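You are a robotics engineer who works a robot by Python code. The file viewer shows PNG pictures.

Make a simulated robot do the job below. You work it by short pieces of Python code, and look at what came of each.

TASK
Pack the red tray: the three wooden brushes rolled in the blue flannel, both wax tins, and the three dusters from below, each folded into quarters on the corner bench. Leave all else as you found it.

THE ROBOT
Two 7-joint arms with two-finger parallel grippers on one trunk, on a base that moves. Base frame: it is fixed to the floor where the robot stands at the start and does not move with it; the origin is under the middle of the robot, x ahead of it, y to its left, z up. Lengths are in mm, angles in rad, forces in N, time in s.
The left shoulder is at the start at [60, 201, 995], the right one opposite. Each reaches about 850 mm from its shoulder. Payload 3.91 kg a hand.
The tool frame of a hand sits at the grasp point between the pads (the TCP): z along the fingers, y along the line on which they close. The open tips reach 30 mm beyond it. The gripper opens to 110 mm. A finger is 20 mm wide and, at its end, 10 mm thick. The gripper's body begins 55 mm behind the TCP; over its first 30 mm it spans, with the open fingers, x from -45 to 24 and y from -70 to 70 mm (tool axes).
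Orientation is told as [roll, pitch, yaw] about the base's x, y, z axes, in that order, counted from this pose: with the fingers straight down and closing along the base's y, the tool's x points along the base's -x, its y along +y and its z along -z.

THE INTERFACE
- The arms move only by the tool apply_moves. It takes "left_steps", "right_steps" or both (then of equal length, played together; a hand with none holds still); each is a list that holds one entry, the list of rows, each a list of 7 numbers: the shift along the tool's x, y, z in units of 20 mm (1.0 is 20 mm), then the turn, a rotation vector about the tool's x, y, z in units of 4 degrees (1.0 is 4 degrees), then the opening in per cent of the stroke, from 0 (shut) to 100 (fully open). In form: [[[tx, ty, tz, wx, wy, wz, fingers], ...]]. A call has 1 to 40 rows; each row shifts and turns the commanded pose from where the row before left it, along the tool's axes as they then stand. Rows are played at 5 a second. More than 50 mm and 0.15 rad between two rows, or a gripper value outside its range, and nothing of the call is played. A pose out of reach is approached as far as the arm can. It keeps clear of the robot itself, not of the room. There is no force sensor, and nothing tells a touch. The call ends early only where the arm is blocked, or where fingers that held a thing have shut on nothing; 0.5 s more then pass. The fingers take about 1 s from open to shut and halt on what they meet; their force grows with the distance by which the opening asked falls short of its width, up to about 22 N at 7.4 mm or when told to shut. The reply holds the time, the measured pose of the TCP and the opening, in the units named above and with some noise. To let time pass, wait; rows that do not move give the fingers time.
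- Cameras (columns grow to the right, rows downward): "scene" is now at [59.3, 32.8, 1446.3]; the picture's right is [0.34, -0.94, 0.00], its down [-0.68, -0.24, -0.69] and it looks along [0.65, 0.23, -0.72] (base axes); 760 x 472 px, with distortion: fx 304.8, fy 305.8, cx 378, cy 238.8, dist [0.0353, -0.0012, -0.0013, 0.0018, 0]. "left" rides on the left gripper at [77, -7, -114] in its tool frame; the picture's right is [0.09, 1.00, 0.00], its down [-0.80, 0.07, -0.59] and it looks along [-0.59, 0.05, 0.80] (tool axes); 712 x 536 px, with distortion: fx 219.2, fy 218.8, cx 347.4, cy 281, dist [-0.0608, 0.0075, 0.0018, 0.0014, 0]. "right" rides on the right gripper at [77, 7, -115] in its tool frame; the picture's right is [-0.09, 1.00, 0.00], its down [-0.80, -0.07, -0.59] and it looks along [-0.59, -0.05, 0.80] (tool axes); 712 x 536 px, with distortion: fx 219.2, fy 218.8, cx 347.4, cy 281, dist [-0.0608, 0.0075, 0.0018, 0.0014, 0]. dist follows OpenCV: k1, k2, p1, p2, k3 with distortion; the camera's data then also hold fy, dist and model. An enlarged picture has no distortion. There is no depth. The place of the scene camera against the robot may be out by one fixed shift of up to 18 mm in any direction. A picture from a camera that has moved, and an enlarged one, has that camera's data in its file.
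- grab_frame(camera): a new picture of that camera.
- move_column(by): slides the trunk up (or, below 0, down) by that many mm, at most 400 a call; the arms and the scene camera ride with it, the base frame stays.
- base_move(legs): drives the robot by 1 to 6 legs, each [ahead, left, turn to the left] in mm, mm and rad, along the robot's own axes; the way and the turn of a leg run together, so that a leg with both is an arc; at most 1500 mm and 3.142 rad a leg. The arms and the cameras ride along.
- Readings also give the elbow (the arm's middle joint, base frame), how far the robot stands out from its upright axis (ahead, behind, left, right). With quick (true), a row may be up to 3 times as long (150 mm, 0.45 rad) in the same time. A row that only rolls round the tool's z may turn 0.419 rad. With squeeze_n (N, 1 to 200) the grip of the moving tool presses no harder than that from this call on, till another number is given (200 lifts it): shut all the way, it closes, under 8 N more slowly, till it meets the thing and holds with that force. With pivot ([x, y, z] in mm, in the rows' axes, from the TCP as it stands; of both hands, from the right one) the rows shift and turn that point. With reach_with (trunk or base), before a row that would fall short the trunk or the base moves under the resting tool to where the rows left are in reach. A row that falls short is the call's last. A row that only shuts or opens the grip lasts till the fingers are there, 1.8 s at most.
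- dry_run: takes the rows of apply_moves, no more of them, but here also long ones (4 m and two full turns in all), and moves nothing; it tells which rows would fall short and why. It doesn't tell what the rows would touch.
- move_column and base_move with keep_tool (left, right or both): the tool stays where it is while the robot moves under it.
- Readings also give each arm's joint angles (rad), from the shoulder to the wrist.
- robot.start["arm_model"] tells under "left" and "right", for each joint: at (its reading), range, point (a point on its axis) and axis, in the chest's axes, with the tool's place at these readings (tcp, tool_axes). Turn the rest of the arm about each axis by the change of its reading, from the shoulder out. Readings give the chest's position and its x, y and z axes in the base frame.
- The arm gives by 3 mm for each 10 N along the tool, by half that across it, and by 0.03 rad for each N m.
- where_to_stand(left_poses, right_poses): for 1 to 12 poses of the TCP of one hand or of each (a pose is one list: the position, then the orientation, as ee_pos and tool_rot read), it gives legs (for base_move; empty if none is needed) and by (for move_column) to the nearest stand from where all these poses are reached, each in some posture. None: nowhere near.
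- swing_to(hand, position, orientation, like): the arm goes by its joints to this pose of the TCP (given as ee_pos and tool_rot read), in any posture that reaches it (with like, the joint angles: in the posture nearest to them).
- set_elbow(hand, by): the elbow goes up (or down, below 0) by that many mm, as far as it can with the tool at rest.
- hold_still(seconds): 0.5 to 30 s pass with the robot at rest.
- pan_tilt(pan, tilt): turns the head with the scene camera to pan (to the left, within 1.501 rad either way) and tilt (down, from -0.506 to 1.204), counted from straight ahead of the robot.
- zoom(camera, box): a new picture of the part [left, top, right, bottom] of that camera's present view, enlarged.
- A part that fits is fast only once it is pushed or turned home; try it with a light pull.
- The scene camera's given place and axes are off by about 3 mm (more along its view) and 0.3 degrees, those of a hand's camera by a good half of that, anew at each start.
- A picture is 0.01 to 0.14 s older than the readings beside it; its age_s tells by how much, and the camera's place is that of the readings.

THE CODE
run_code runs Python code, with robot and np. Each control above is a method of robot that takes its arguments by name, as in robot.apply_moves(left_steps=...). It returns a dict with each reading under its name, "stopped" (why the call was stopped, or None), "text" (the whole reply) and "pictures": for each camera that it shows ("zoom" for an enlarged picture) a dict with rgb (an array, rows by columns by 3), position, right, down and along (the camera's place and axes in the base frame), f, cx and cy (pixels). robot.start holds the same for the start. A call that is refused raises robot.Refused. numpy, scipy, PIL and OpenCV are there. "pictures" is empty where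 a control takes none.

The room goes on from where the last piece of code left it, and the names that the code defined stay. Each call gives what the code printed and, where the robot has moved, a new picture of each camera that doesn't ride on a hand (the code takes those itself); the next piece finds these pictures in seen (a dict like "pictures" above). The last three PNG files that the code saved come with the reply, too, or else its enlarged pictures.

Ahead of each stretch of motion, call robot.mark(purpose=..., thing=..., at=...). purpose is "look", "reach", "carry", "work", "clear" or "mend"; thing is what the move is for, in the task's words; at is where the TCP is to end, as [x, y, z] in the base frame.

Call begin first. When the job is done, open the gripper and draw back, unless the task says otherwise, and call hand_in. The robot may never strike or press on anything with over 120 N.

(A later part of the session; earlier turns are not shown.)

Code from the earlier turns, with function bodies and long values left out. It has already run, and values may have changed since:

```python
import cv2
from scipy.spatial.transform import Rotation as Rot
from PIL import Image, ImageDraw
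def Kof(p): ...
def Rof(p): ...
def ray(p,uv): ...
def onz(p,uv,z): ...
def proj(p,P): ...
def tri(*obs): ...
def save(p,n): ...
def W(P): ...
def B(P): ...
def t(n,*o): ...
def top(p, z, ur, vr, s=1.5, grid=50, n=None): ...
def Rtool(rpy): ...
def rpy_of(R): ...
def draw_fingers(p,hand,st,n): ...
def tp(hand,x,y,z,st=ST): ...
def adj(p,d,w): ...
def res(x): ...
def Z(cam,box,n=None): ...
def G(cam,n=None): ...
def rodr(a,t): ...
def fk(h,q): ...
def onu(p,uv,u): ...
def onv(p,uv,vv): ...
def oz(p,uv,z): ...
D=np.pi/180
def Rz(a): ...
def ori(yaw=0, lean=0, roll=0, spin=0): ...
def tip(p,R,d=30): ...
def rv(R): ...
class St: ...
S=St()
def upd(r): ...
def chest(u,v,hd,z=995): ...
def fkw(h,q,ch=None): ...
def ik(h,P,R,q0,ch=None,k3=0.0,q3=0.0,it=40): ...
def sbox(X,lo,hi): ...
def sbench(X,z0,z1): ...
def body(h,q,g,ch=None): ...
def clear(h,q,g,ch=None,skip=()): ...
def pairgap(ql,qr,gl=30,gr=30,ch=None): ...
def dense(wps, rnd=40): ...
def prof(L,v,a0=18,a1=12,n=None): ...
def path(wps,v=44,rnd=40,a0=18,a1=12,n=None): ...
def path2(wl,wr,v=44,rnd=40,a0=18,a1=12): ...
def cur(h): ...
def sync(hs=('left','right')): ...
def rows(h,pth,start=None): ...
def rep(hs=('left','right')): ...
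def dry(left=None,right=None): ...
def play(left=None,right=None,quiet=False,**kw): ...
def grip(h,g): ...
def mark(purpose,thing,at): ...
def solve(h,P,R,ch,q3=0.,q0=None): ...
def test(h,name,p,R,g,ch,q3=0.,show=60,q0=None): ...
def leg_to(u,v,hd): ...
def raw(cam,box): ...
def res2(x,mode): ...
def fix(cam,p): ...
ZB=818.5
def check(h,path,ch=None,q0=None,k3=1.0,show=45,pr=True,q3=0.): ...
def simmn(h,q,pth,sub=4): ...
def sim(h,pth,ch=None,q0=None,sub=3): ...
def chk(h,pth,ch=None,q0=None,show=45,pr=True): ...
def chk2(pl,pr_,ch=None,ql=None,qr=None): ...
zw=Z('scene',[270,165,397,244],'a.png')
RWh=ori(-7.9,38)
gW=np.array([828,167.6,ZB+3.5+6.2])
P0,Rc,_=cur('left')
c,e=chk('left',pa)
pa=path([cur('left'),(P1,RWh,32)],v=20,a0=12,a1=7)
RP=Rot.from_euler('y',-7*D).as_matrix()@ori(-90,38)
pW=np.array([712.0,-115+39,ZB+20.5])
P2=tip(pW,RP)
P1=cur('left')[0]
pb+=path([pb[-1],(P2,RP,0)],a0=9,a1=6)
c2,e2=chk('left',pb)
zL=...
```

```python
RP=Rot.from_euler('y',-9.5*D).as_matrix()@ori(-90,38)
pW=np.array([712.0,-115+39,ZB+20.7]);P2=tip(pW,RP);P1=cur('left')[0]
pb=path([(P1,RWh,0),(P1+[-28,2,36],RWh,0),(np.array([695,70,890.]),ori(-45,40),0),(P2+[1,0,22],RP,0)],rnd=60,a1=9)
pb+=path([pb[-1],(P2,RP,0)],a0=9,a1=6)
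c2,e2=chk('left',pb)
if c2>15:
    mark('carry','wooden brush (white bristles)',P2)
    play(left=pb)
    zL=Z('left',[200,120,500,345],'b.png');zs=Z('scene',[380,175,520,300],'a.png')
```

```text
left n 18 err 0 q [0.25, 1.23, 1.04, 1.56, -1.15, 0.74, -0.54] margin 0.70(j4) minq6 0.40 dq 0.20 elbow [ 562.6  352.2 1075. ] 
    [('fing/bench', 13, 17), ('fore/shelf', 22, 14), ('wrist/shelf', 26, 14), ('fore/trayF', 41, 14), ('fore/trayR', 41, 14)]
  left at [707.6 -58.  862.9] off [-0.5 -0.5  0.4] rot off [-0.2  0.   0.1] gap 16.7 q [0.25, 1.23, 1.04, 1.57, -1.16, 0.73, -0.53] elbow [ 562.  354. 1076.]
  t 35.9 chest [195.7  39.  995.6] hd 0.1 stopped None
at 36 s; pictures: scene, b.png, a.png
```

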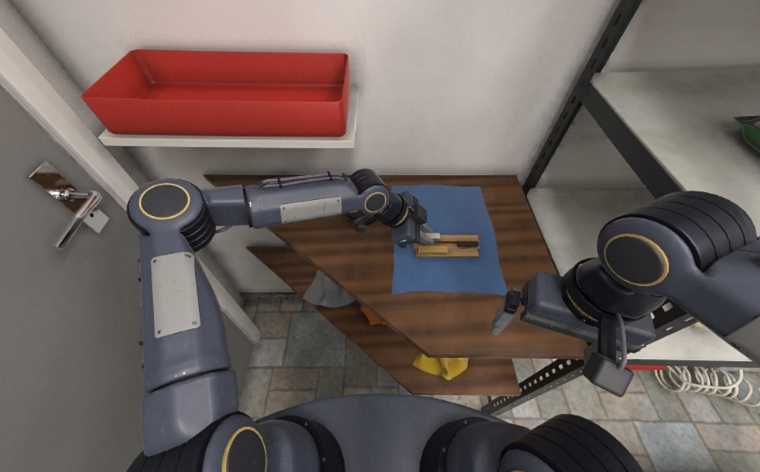

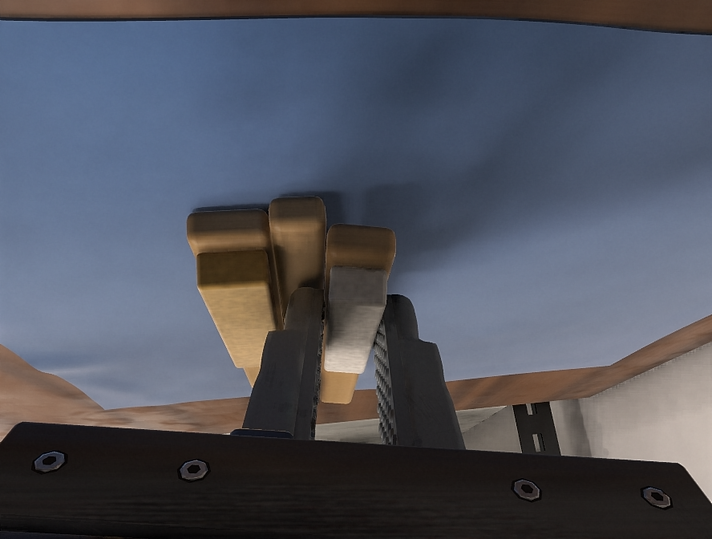

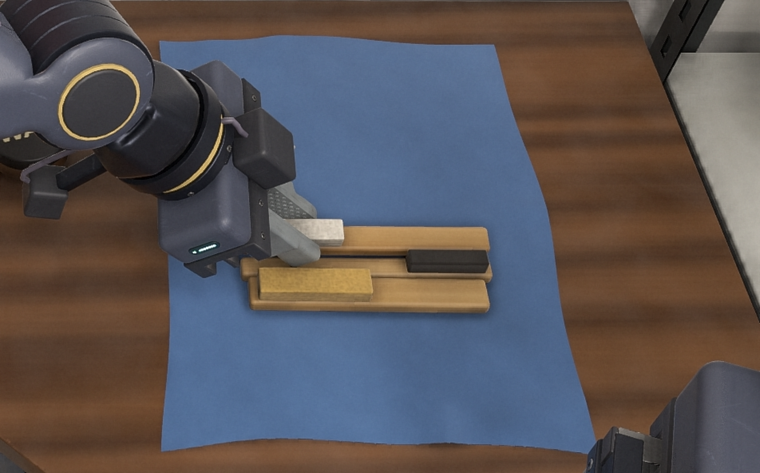

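```python
for uv in [(162,450),(200,446),(560,448),(590,451)]: print(oz(zs,uv,ZB+1.5))
RL=ori(-90);RR=ori(90)
P0=cur('left')[0]
gl=np.array([596,-8,ZB+25]);gr=np.array([595,-210,ZB+25])
wl=[(P0,RP,23),(P0+[-3,14,32],RP,23),(tip(gl,RL)+[30,0,25],ori(-90,10),32),(tip(gl,RL),RL,36)]
wr=[cur('right'),(np.array([520,-205,960.]),ori(50),60),(tip(gr,RR),RR,36)]
pl,pr=path2(wl,wr,rnd=50,a1=9)
c,e=chk2(pl,pr)
if c>15 and e<3:
    mark('clear','wooden brush (white bristles)',P0+[-3,14,32]);play(left=grip('left',23),quiet=True)
    mark('reach','blue flannel',tip(gl,RL)-[0,0,25])
    play(left=pl,right=pr)
    L1=G('left','a.png');R1=G('right','b.png');zs=Z('scene',[370,175,530,310],'c.png')
```

```text
[569.7  17.5 820. ]
[572.5  -4.5 820. ]
[ 573.2 -213.1  820. ]
[ 571.4 -230.1  820. ]
left n 17 err 0 q [-0.06, 1.02, 0.9, 1.7, -1.05, 1.28, -0.18] margin 0.73(j6) minq6 0.75 dq 0.05 elbow [ 541.1  285.7 1168.1] 
    [('fing/bench', 18, 0), ('fore/shelf', 23, 1), ('wrist/shelf', 27, 1), ('fore/trayF', 39, 2), ('fore/trayR', 39, 2), ('wrist/trayF', 43, 2), ('wrist/trayR', 43, 2)]
right n 17 err 0 q [-0.21, 0.38, -0.31, 2.0, -0.34, 0.78, -1.4] margin 0.40(j4) minq6 0.78 dq 0.16 elbow [ 377.6 -246.9 1299.3] 
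    [('fing/bench', 25, 16)]
   pair (94, 'fore', 'fore', 16)
  left at [595.7  -8.9 873.8] off [-0.3 -0.9  0.3] rot off [0.1 0.1 0.2] gap 35.0 q [-0.07, 1.01, 0.88, 1.7, -1.03, 1.27, -0.18] elbow [ 538.1  284.  1172. ]
  right at [ 595.1 -209.9  873.8] off [0.1 0.1 0.3] rot off [ 0.2 -0.  -0.1] gap 37.2 q [-0.19, 0.37, -0.29, 2.0, -0.35, 0.79, -1.4] elbow [ 374.9 -247.9 1299. ]
  t 41.3 chest [196.3  38.9 994.9] hd 0.1 stopped None
at 41 s; pictures: scene, a.png, b.png, c.png
```

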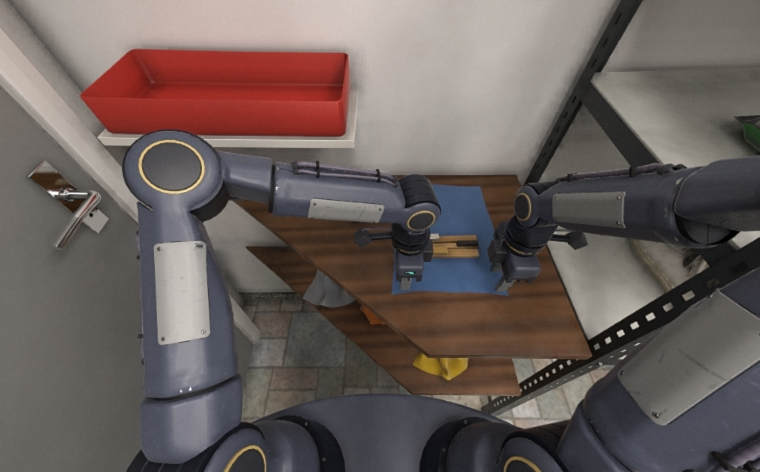

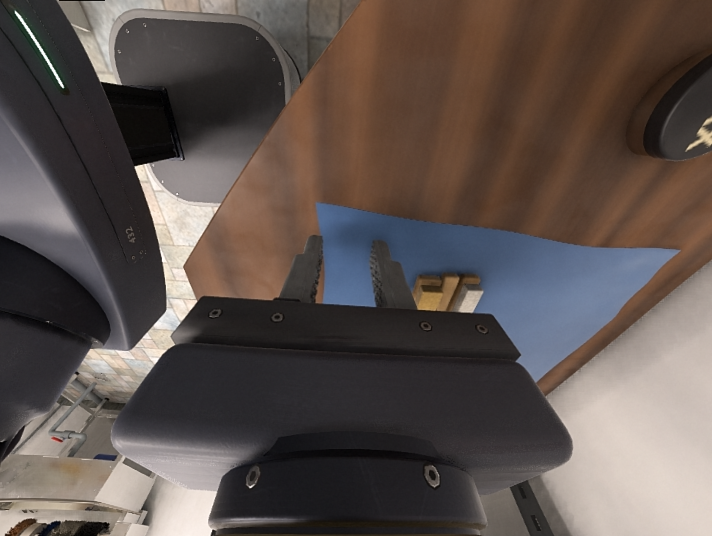

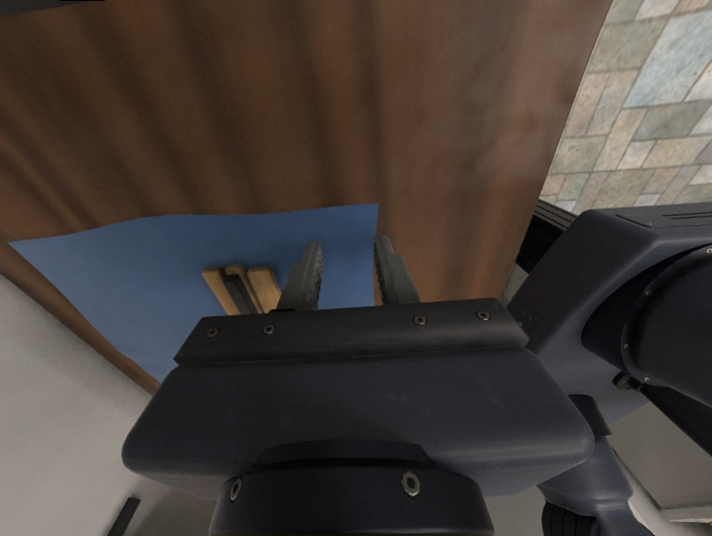

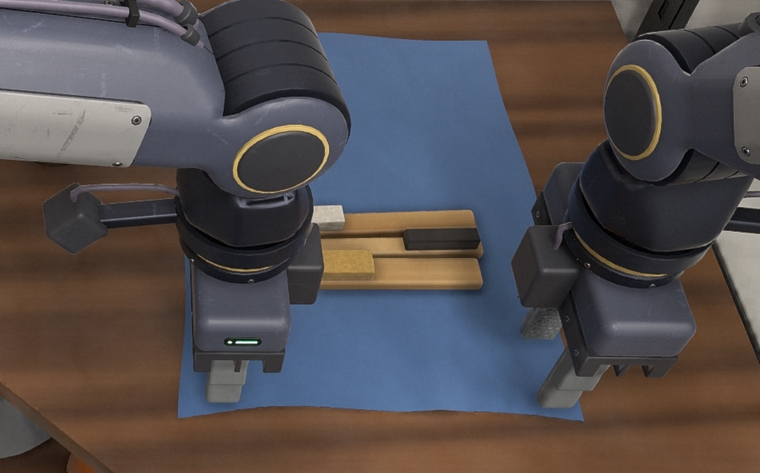

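```python
t('L corner',(zs,(179,418)),(L1,(317,202.5)));t('R corner',(zs,(583,421)),(R1,(378,203.5)));t('far R',(zs,(487,41)),(R1,(8.5,242.5)))
print(oz(L1,(317,202.5),820),oz(R1,(378,203.5),820))
gl=np.array([596,-8,818.5]);gr=np.array([596,-208,818.5])
pl,pr=path2([cur('left'),(tip(gl,RL),RL,36)],[cur('right'),(tip(gr,RR),RR,36)],a0=10,a1=4)
play(left=pl,right=pr)
zL=Z('left',[250,170,450,320],'a.png');zR=Z('right',[250,170,450,320],'b.png')
```

```text
L corner [569.3  17.1 819.1] [0.1 0.1]
R corner [ 569.1 -234.2  819.9] [0. 0.]
far R [ 908.4 -239.7  822.1] [0.1 0.1]
[569.4  17.3 820. ] [ 569.1 -234.2  820. ]
  left at [595.6  -8.7 851.3] off [-0.4 -0.7  2.8] rot off [0.1 0.1 0.1] gap 35.0 q [-0.06, 1.05, 0.86, 1.71, -1.08, 1.24, -0.16] elbow [ 546.9  282.  1159. ]
  right at [ 595.8 -208.1  851.2] off [-0.2 -0.1  2.7] rot off [ 0.1 -0.  -0.1] gap 35.0 q [-0.18, 0.43, -0.29, 2.01, -0.35, 0.71, -1.39] elbow [ 393.3 -243.6 1293. ]
  t 42.8 chest [195.6  39.  995.5] hd 0.1 stopped None
at 43 s; pictures: scene, a.png, b.png
```

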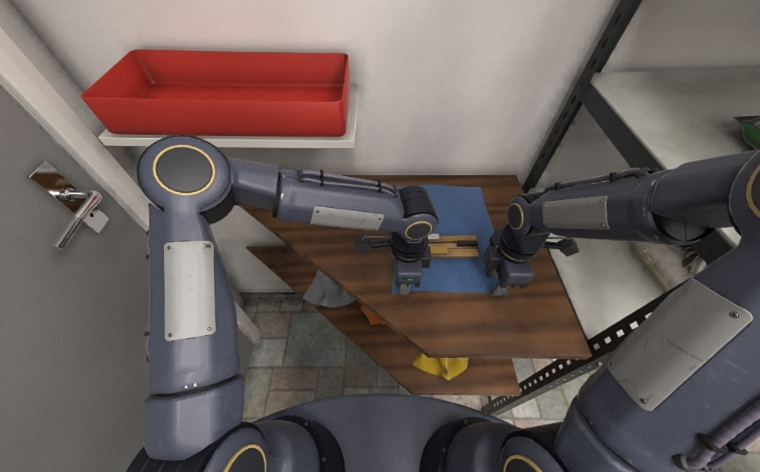

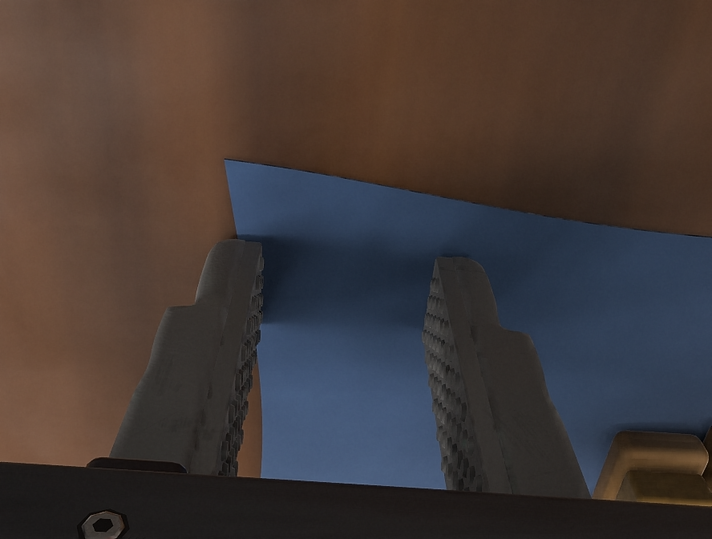

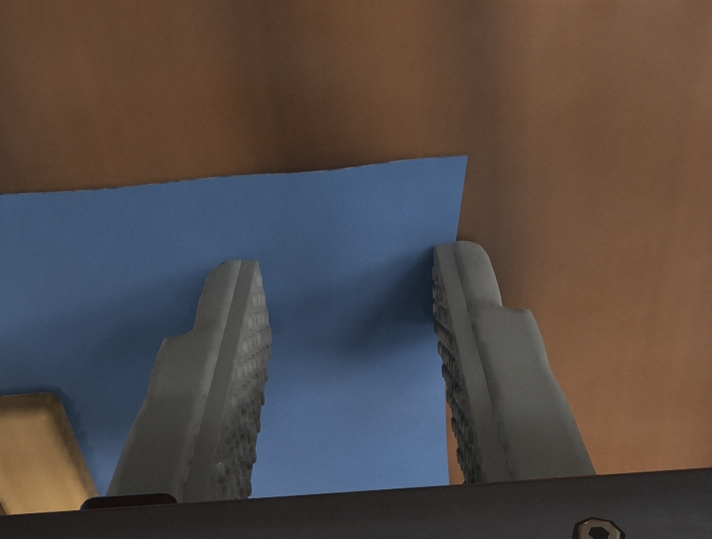

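```python
ZB=819.5
mark('work','blue flannel',S.P['left'])
play(left=grip('left',0),right=grip('right',0))
zL=Z('left',[250,170,450,320],'a.png');zR=Z('right',[250,170,450,320],'b.png');zs=Z('scene',[370,175,530,310],'c.png')
```

```text
left at [595.4  -8.7 851.3] off [-0.6 -0.7  2.8] rot off [ 0.1 -0.2  0.1] gap 6.8 q [-0.06, 1.05, 0.86, 1.72, -1.09, 1.23, -0.16] elbow [ 545.9  282.3 1160. ]
  right at [ 596.4 -207.8  851.2] off [0.4 0.2 2.7] rot off [-0.  -0.2 -0.1] gap 7.2 q [-0.18, 0.43, -0.3, 2.02, -0.35, 0.71, -1.39] elbow [ 393.3 -243.6 1293. ]
  t 48.0 chest [195.9  39.1 995.4] hd 0.1 stopped None
at 48 s; pictures: scene, a.png, b.png, c.png
```

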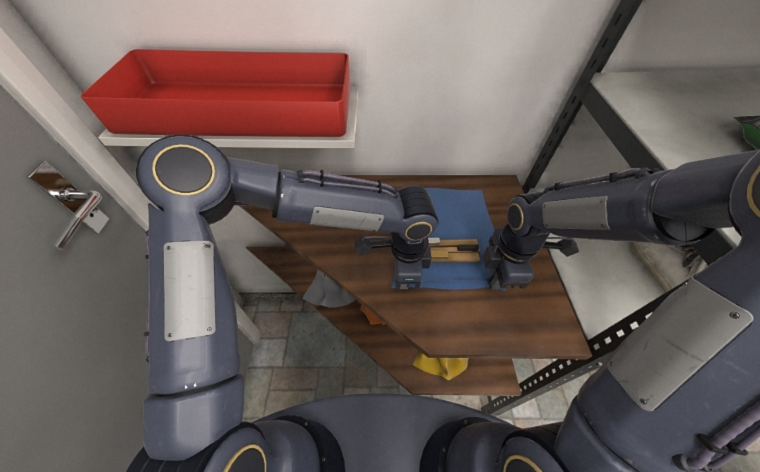

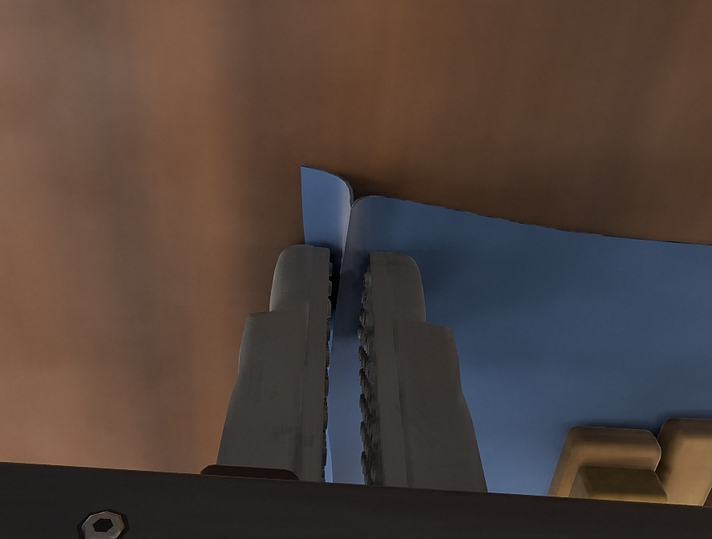

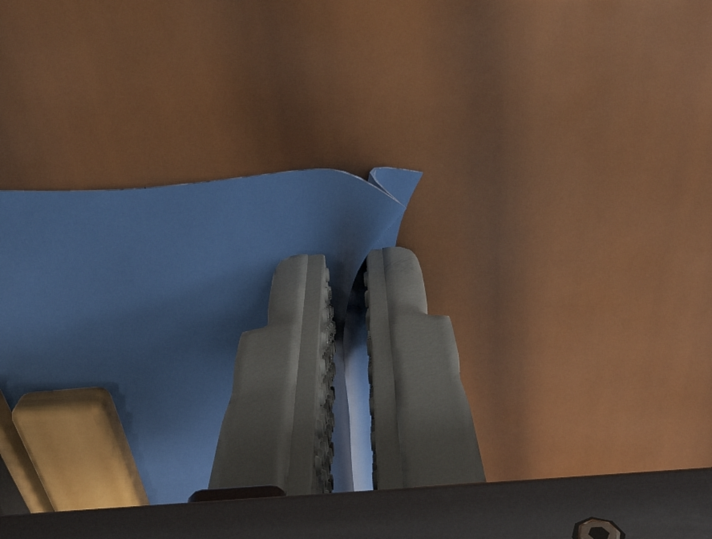

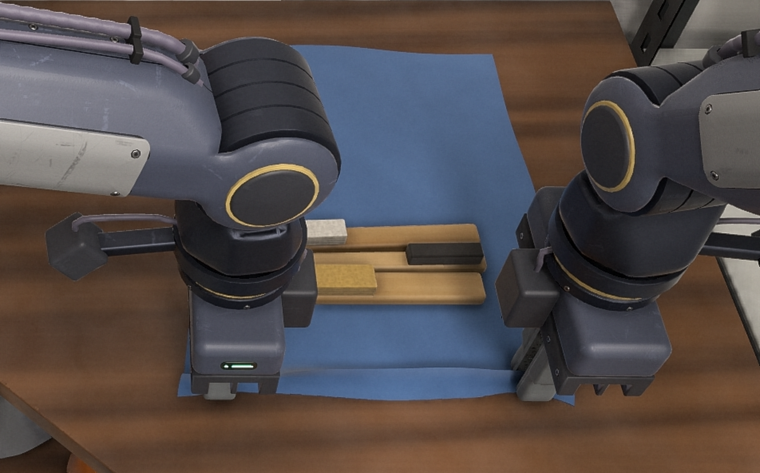

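```python
def two(pts,RL_,RR_,vl,vr,g=0,**kw):
    wl=[cur('left')]+[(tip([u,vl,z],RL_),RL_,g) for u,z in pts];wr=[cur('right')]+[(tip([u,vr,z],RR_),RR_,g) for u,z in pts]
    return path2(wl,wr,**kw)
pl,pr=two([(594,832),(478,836)],RL,RR,-8,-208,v=22,a0=6,a1=8,rnd=8)
c,e=chk2(pl,pr)
if c>15 and e<3:
    mark('work','blue flannel',pl[-1][0])
    play(left=pl,right=pr)
    zL=Z('left',[200,120,560,390],'a.png');zR=Z('right',[150,120,510,390],'b.png');zs=Z('scene',[360,200,560,370],'c.png')
```

```text
left n 9 err 0 q [-0.14, 0.93, 0.94, 2.03, -1.04, 1.15, 0.16] margin 0.62(j4) minq6 1.15 dq 0.06 elbow [ 522.7  273.3 1198.1] 
    [('fing/bench', 4, 0)]
right n 9 err 0 q [-0.26, 0.11, -0.35, 2.39, -0.51, 0.68, -1.25] margin 0.26(j4) minq6 0.68 dq 0.07 elbow [ 292.3 -269.4 1314.1] 
    [('fing/bench', 4, 0)]
   pair (92, 'fore', 'fore', 0)
  left at [477.9  -9.2 866.8] off [-0.1 -1.2  0.8] rot off [ 0.2 -0.1  0.1] gap 1.9 q [-0.16, 0.92, 0.93, 2.03, -1.03, 1.15, 0.16] elbow [ 520.2  272.1 1201. ]
  right at [ 478.  -208.4  866.6] off [-0.  -0.4  0.6] rot off [ 0.1 -0.  -0.2] gap 1.9 q [-0.24, 0.1, -0.34, 2.39, -0.51, 0.68, -1.25] elbow [ 289.4 -269.3 1314. ]
  t 50.3 chest [195.7  38.8 995.4] hd 0.1 stopped None
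at 50 s; pictures: scene, a.png, b.png, c.png
```

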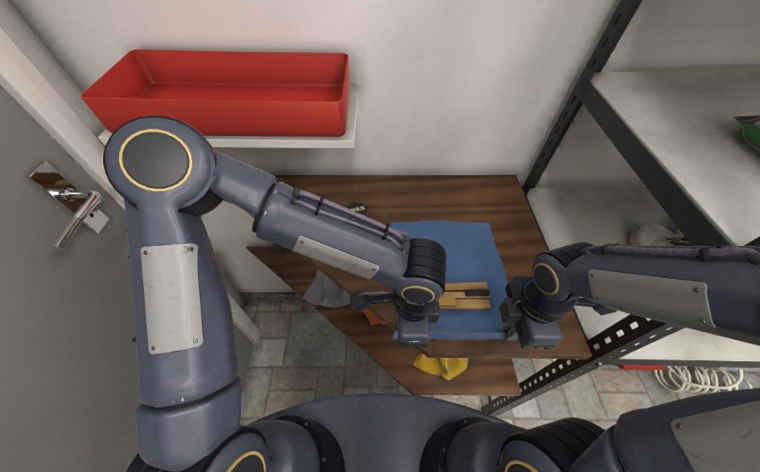

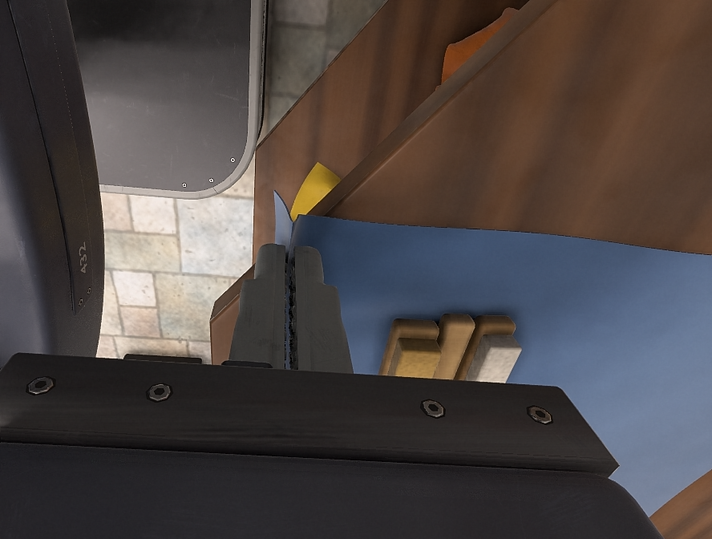

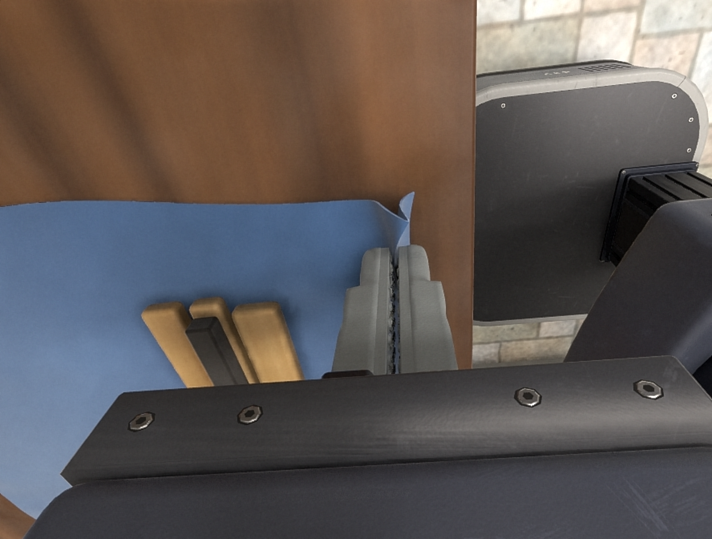

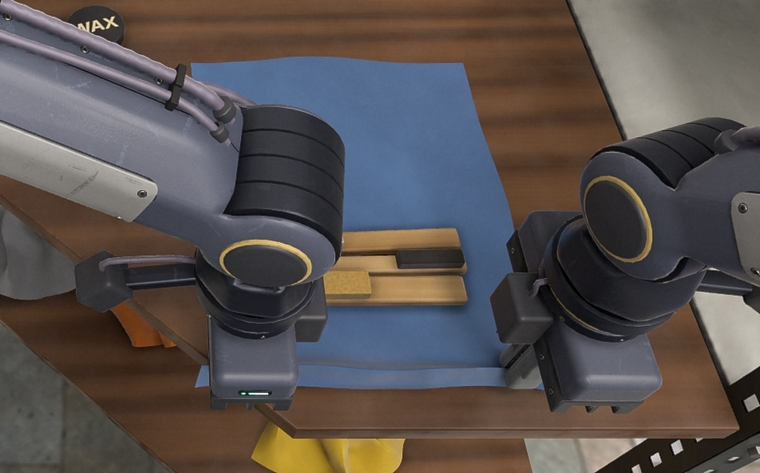

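```python
for uv in [(400,305),(400,229),(464,63),(192,63)]: print(oz(zs,uv,ZB+2 if uv[1]!=229 else ZB+12))
def Ry(a): return Rot.from_euler('y',a*D).as_matrix()
def twoT(pts,vl,vr,g=0,RL_=None,RR_=None,**kw):
    RL_=RL if RL_ is None else RL_;RR_=RR if RR_ is None else RR_
    wl=[cur('left')]+[(tip([u,vl,z],Ry(a)@RL_),Ry(a)@RL_,g) for u,z,a in pts];wr=[cur('right')]+[(tip([u,vr,z],Ry(a)@RR_),Ry(a)@RR_,g) for u,z,a in pts]
    return path2(wl,wr,**kw)
pts=[(492,858,5),(515,872,10),(540,875,16),(564,864,23),(581,849,28)]
pl,pr=twoT(pts,-8,-208,v=18,a0=8,a1=6,rnd=15)
c,e=chk2(pl,pr)
if c>15 and e<3:
    mark('work','blue flannel',pl[-1][0])
    play(left=pl,right=pr)
    zL=Z('left',[200,120,560,390],'a.png');zR=Z('right',[150,120,510,390],'b.png');zs=Z('scene',[360,200,560,370],'c.png')
```

```text
[ 534.6 -138.3  821.5]
[ 594.4 -146.   831.5]
[ 775.8 -237.8  821.5]
[773.2  14.8 821.5]
left n 11 err 0 q [-0.02, 1.22, 0.94, 1.36, -0.73, 1.61, -0.43] margin 0.40(j6) minq6 1.17 dq 0.08 elbow [ 570.7  274.9 1108.3] 
    [('fing/bench', 22, 0), ('fore/shelf', 44, 10)]
right n 11 err 0 q [-0.15, 0.64, -0.28, 1.64, -0.21, 1.35, -1.5] margin 0.30(j4) minq6 0.73 dq 0.10 elbow [ 455.4 -228.8 1259.6] 
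    [('fing/bench', 22, 0)]
   pair (92, 'fore', 'fore', 0)
  left at [594.5  -8.6 875.8] off [-0.6 -0.6  0.3] rot off [ 0.2 -0.2 -0. ] gap 1.9 q [-0.03, 1.21, 0.93, 1.36, -0.72, 1.6, -0.43] elbow [ 569.   275.5 1111. ]
  right at [ 594.6 -208.3  875.6] off [-0.5 -0.3  0.1] rot off [ 0.3  0.  -0.1] gap 1.9 q [-0.17, 0.64, -0.31, 1.65, -0.18, 1.34, -1.52] elbow [ 453.2 -222.9 1262. ]
  t 53.0 chest [196.6  38.9 995.1] hd 0.1 stopped None
at 53 s; pictures: scene, a.png, b.png, c.png
```

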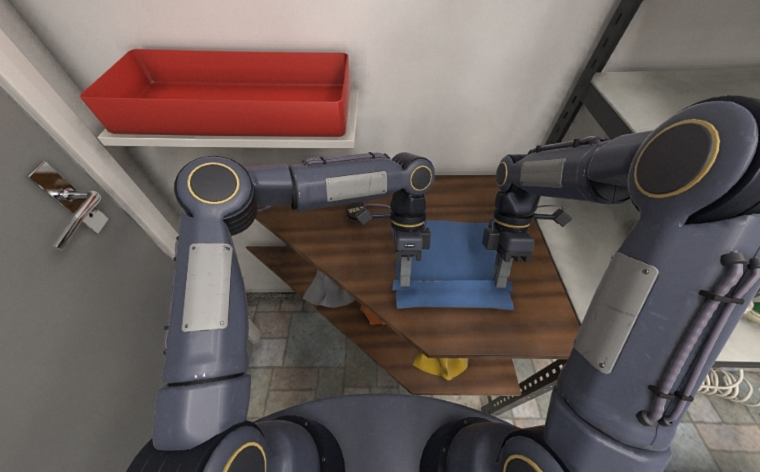

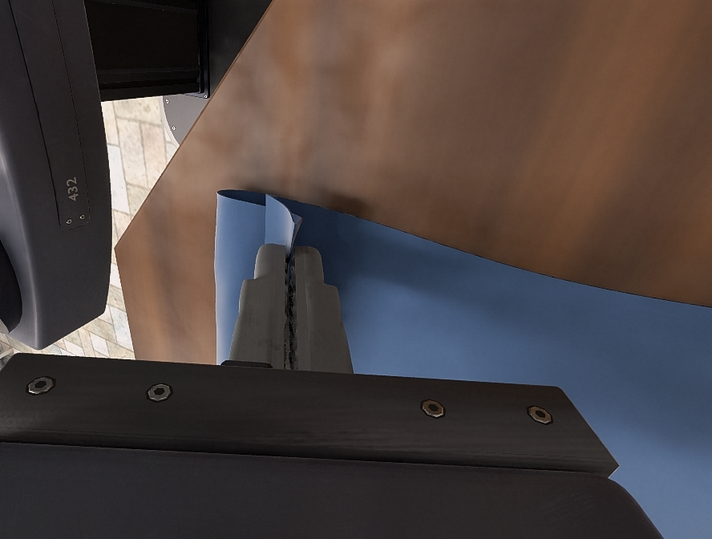

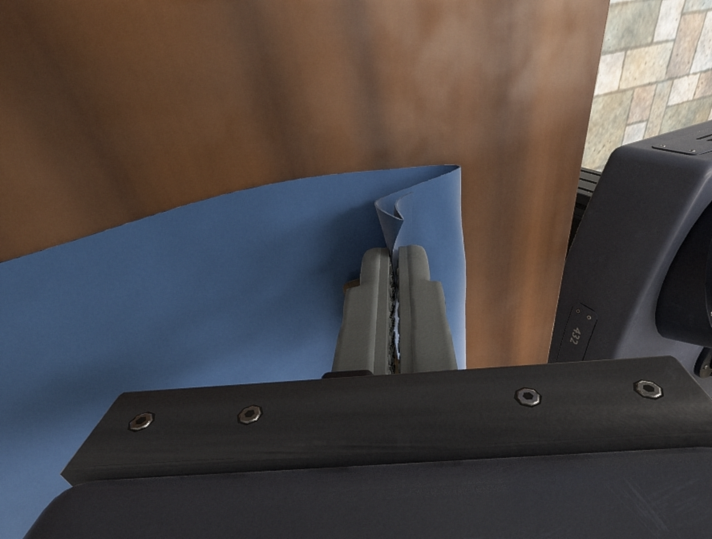

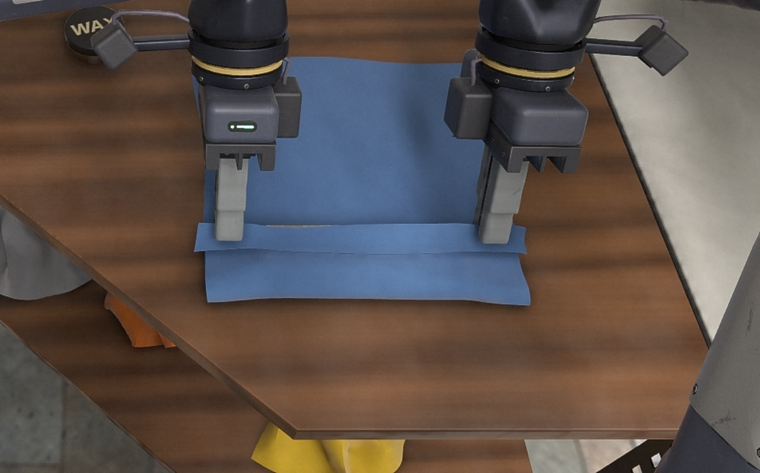

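```python
mark('clear','blue flannel',S.P['left']+[20,0,25])
play(left=grip('left',28),right=grip('right',28),quiet=True)
zs=Z('scene',[360,200,560,370],'c.png')
pts=[(597,876,26),(735,868,0),(755,840,0)]
pl,pr=twoT(pts,-10,-210,g=28,v=40,a0=12,a1=9,rnd=25)
c,e=chk2(pl,pr)
if c>15 and e<3:
    mark('reach','blue flannel',pl[-1][0]-[0,0,20])
    play(left=pl,right=pr)
    L1=G('left','a.png');R1=G('right','b.png');zs=Z('scene',[360,200,560,370],'c.png')
```

```text
left n 9 err 0 q [-0.13, 1.24, 0.83, 1.04, -1.07, 1.45, -0.63] margin 0.36(j6) minq6 1.45 dq 0.08 elbow [ 572.   239.9 1112.4] 
    [('fore/shelf', 9, 8), ('fing/bench', 20, 8), ('fore/trayF', 22, 8), ('fore/trayR', 22, 8), ('cam/shelf', 26, 5)]
right n 9 err 0 q [-0.13, 0.76, -0.28, 1.35, -0.19, 1.03, -1.54] margin 0.62(j6) minq6 1.03 dq 0.09 elbow [ 487.4 -217.7 1235.3] 
    [('fing/bench', 20, 8)]
   pair (92, 'fore', 'fore', 0)
at 54 s; pictures: scene, c.png
```

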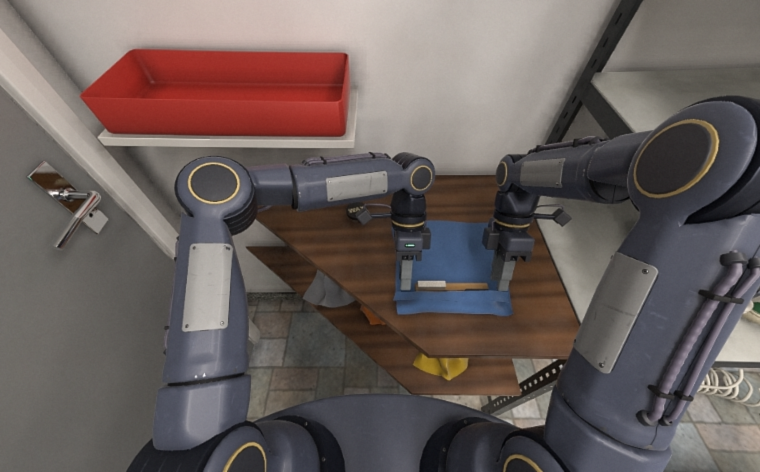

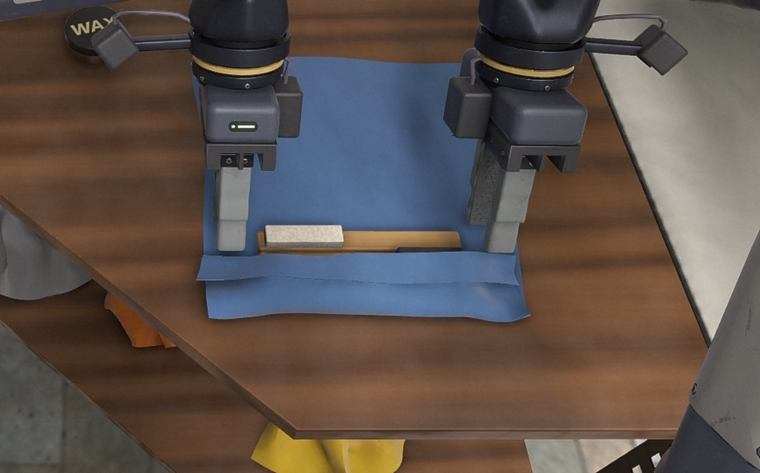

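```python
zL=Z('left',[220,140,460,320],'a.png');zR=Z('right',[240,140,480,320],'b.png');zs=Z('scene',[390,250,520,331],'c.png')
```

```text
at 54 s; pictures: a.png, b.png, c.png
```

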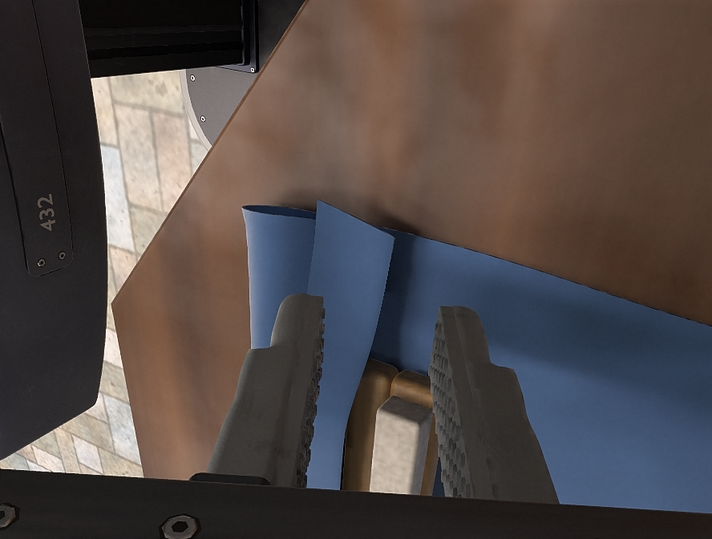

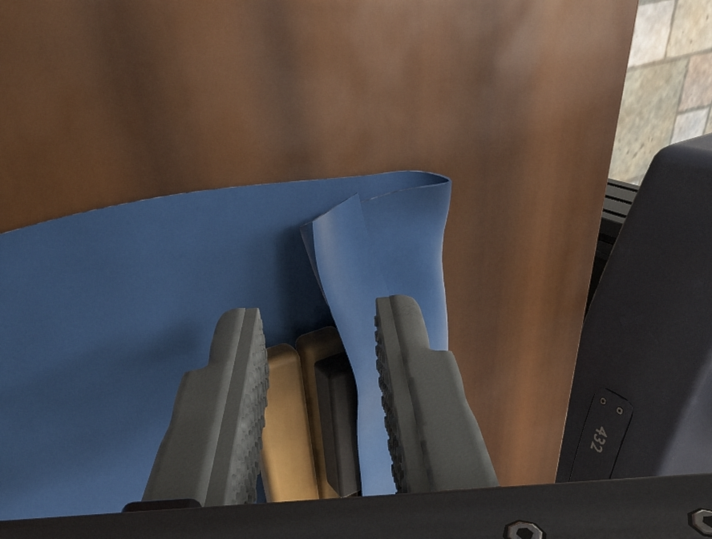

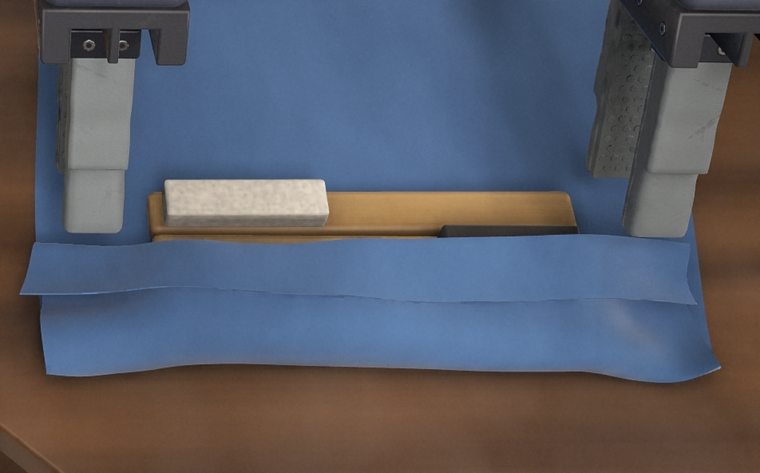

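```python
t('L free',(zs,(20,294)),(zL,(318,200)));t('L crease',(zs,(34,242)),(zL,(394,237)));t('L loop',(zs,(47,374)),(zL,(243,208)))
t('R free',(zs,(697,304)),(zR,(359,194)));t('R crease',(zs,(688,244)),(zR,(313,222)));t('R loop',(zs,(720,368)),(zR,(450,180)))
print(oz(zs,(400,192),ZB+12),oz(zs,(400,229),ZB+12),oz(zs,(500,226),ZB+24),oz(zs,(400,300),ZB+26),oz(zs,(400,238),ZB+24))
g=cv2.cvtColor(zR['rgb'],cv2.COLOR_RGB2GRAY)
zR2=Z('right',[320,180,410,248],'b.png');zL2=Z('left',[285,185,375,253],'a.png')
```

```text
L free [549.2  16.  832.8] [0.3 0.3]
L crease [571.8  10.2 829.6] [0.3 0.3]
L loop [520.4   6.7 829.1] [0.5 0.5]
R free [ 551.5 -231.5  824.2] [0.2 0.2]
R crease [ 571.1 -230.3  833. ] [0.4 0.4]
R loop [ 524.2 -230.8  830. ] [0.2 0.2]
[ 592.9 -127.6  831.5] [ 577.3 -125.3  831.5] [ 572.5 -158.4  843.5] [ 541.9 -117.   845.5] [ 567.3 -121.3  843.5]
at 54 s; pictures: b.png, a.png
```

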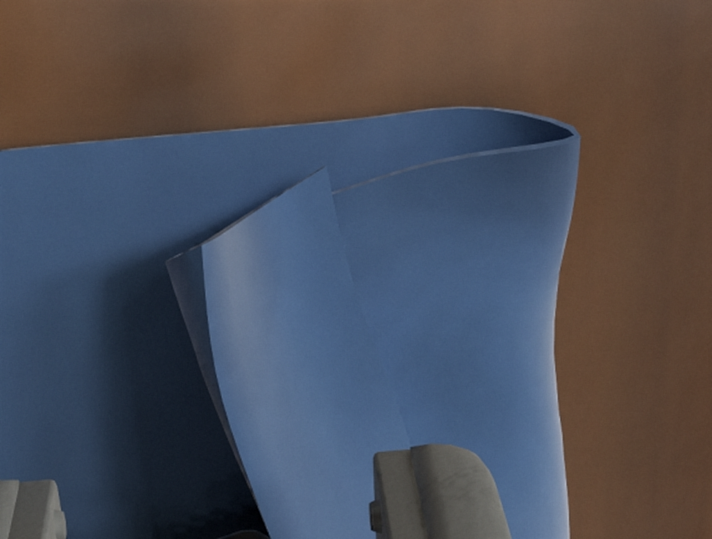

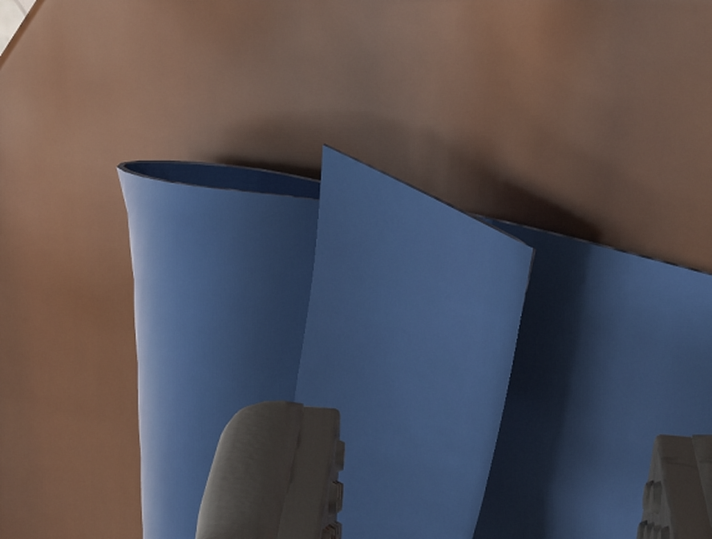

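```python
def curve_tri(p,uv,q,poly):
    poly=np.array(poly,float);best=None
    for a,b in zip(poly[:-1],poly[1:]):
        for s in np.linspace(0,1,30):
            X,e=tri((p,uv),(q,a+(b-a)*s))
            if best is None or e[0]<best[1]:best=(W(X),e[0])
    return best
free=[(20,294),(80,293),(150,288),(220,288),(300,293),(400,300),(520,301),(600,297),(650,298),(697,304)]
cre=[(34,242),(100,245),(170,240),(260,240),(330,239),(450,239),(560,236),(610,234),(660,238),(688,244)]
for uv in [(315,235),(311,270),(308,295)]: print('L free',curve_tri(zL,uv,zs,free))
for uv in [(387,280),(378,330),(368,365),(350,410)]: print('L crease',curve_tri(zL,uv,zs,cre))
for uv in [(345,260),(375,340),(405,430)]: print('R free',curve_tri(zR2,uv,zs,free))
for uv in [(318,270),(335,325),(355,380)]: print('R crease',curve_tri(zR,uv,zs,cre))
im=zs['rgb'].astype(float);im=np.clip((im-im[250:360,60:680].mean((0,1)))*4+128,0,255).astype('u1');Image.fromarray(im).save('c.png')
```

```text
L free (array([549.1,   5.9, 833.4]), np.float64(0.0730300663237614))
L free (array([548.8,  -3.9, 834.7]), np.float64(0.1713205416994918))
L free (array([548.8, -11.4, 836. ]), np.float64(0.14818770259835107))
L crease (array([571.1,  -2.8, 829.6]), np.float64(0.14608451223890156))
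L crease (array([570.4, -18.2, 830.9]), np.float64(0.014857018000262507))
L crease (array([569.7, -29.3, 834. ]), np.float64(0.16525196799202482))
L crease (array([567.7, -43.1, 840. ]), np.float64(0.17589093916225634))
R free (array([ 551.4, -222.8,  826.7]), np.float64(0.045101505704860774))
R free (array([ 550.4, -214.9,  830.5]), np.float64(0.05727897536808018))
R free (array([ 549.1, -205.5,  834.1]), np.float64(0.021599729430010015))
R crease (array([ 572.2, -218.4,  835.8]), np.float64(0.12151074227749044))
R crease (array([ 570.8, -203.4,  840.5]), np.float64(0.07760334588126762))
R crease (array([ 568.1, -186.4,  845.2]), np.float64(0.09833254548511328))
at 54 s; pictures: c.png
```

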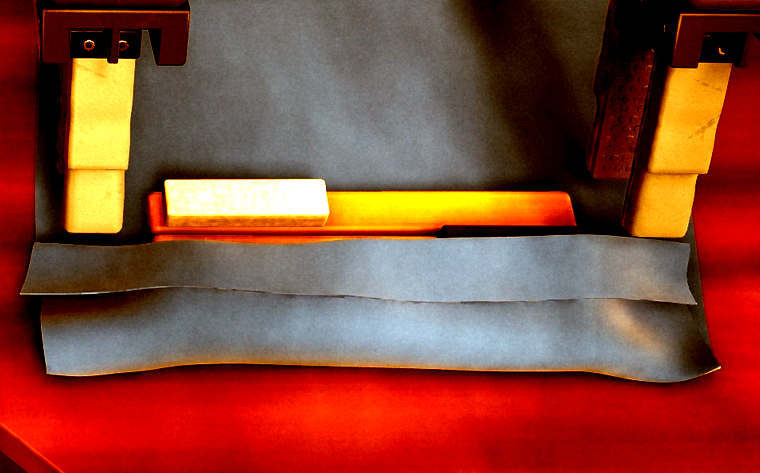

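```python
g=44
def sc(pts,v,R,h): return [cur(h)]+[(tip([u+g/2,v,z],R),R,g) for u,z in pts]
pl,pr=path2(sc([(545,856),(542,826)],-10,RL,'left'),sc([(545,856),(542,824)],-212,RR,'right'),v=30,a0=12,a1=6,rnd=10)
c,e=chk2(pl,pr)
mark('mend','blue flannel',pl[-1][0])
play(left=pl,right=pr)
zL=Z('left',[220,140,460,320],'a.png');zR=Z('right',[240,140,480,320],'b.png');zs=Z('scene',[390,250,520,331],'c.png')
```

```text
left n 10 err 0 q [-0.08, 1.01, 0.87, 1.81, -1.06, 1.2, -0.08] margin 0.43(j6) minq6 1.20 dq 0.07 elbow [ 539.9  280.2 1172.7] 
    [('fing/bench', 7, 9)]
right n 10 err 0 q [-0.24, 0.36, -0.37, 2.12, -0.36, 0.68, -1.4] margin 0.53(j4) minq6 0.68 dq 0.09 elbow [ 371.1 -246.4 1301.8] 
    [('fing/bench', 5, 9)]
   pair (92, 'fore', 'fore', 0)
  left at [563.2  -9.8 856.6] off [-0.8  0.2  0.6] rot off [ 0.2  0.2 -0. ] gap 44.8 q [-0.08, 1.02, 0.88, 1.81, -1.07, 1.22, -0.08] elbow [ 540.6  282.1 1171. ]
  right at [ 563.6 -212.5  854.6] off [-0.4 -0.5  0.6] rot off [ 0.3 -0.  -0.1] gap 44.8 q [-0.22, 0.35, -0.35, 2.12, -0.36, 0.68, -1.4] elbow [ 368.  -246.5 1303. ]
  t 57.1 chest [196.2  38.9 995.9] hd 0.1 stopped None
at 57 s; pictures: scene, a.png, b.png, c.png
```

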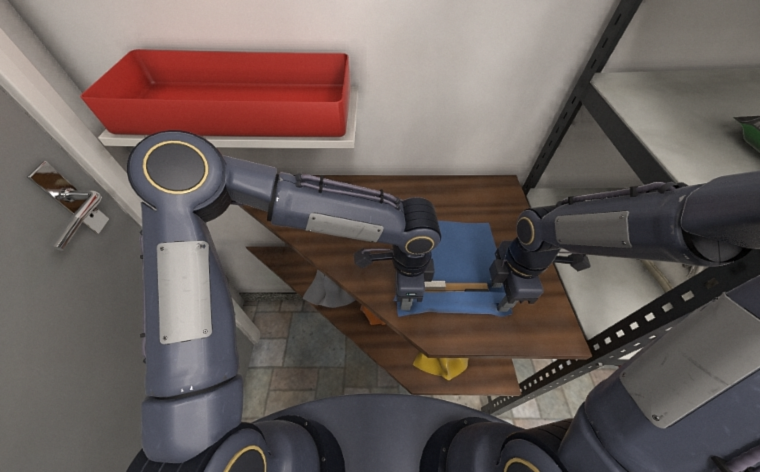

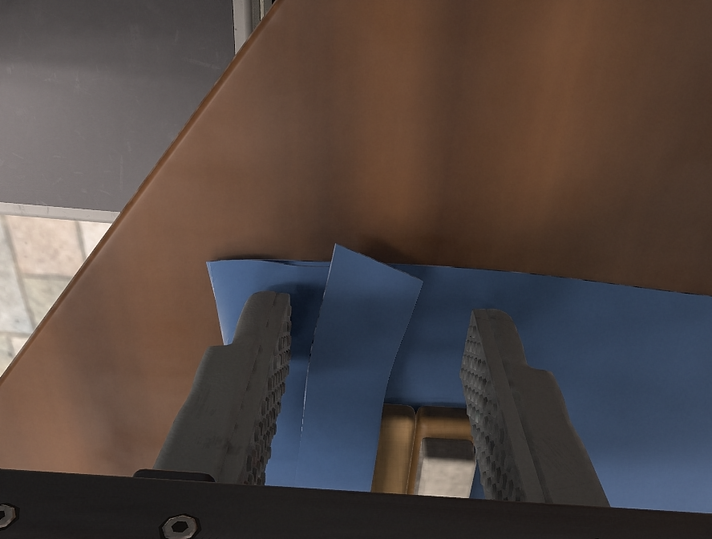

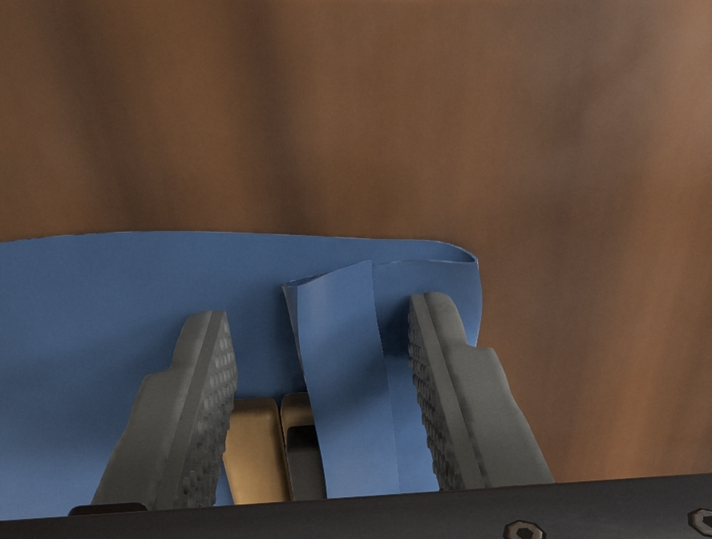

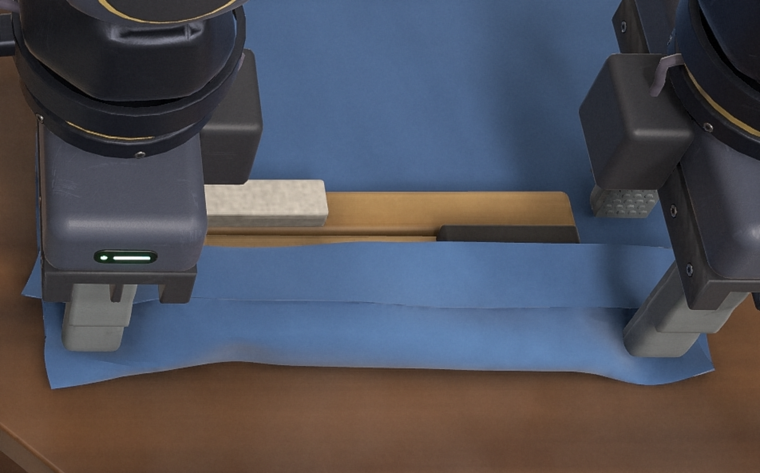

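```python
pl,pr=path2(sc([(560,826),(566,833)],-10,RL,'left'),sc([(560,824),(566,833)],-212,RR,'right'),v=8,a0=5,a1=5,rnd=3)
play(left=pl,right=pr)
zL=Z('left',[220,140,460,320],'a.png');zR=Z('right',[240,140,480,320],'b.png');zs=Z('scene',[390,250,520,331],'c.png')
```

```text
left at [587.6  -9.6 863.6] off [-0.4  0.4  0.6] rot off [ 0.2  0.2 -0. ] gap 44.8 q [-0.07, 1.02, 0.88, 1.73, -1.06, 1.25, -0.15] elbow [ 541.8  282.7 1168. ]
  right at [ 587.7 -212.7  863.2] off [-0.3 -0.7  0.2] rot off [ 0.3 -0.  -0.1] gap 44.8 q [-0.21, 0.38, -0.33, 2.03, -0.33, 0.74, -1.42] elbow [ 378.1 -244.7 1300. ]
  t 58.6 chest [196.3  38.9 995.8] hd 0.1 stopped None
at 59 s; pictures: scene, a.png, b.png, c.png
```

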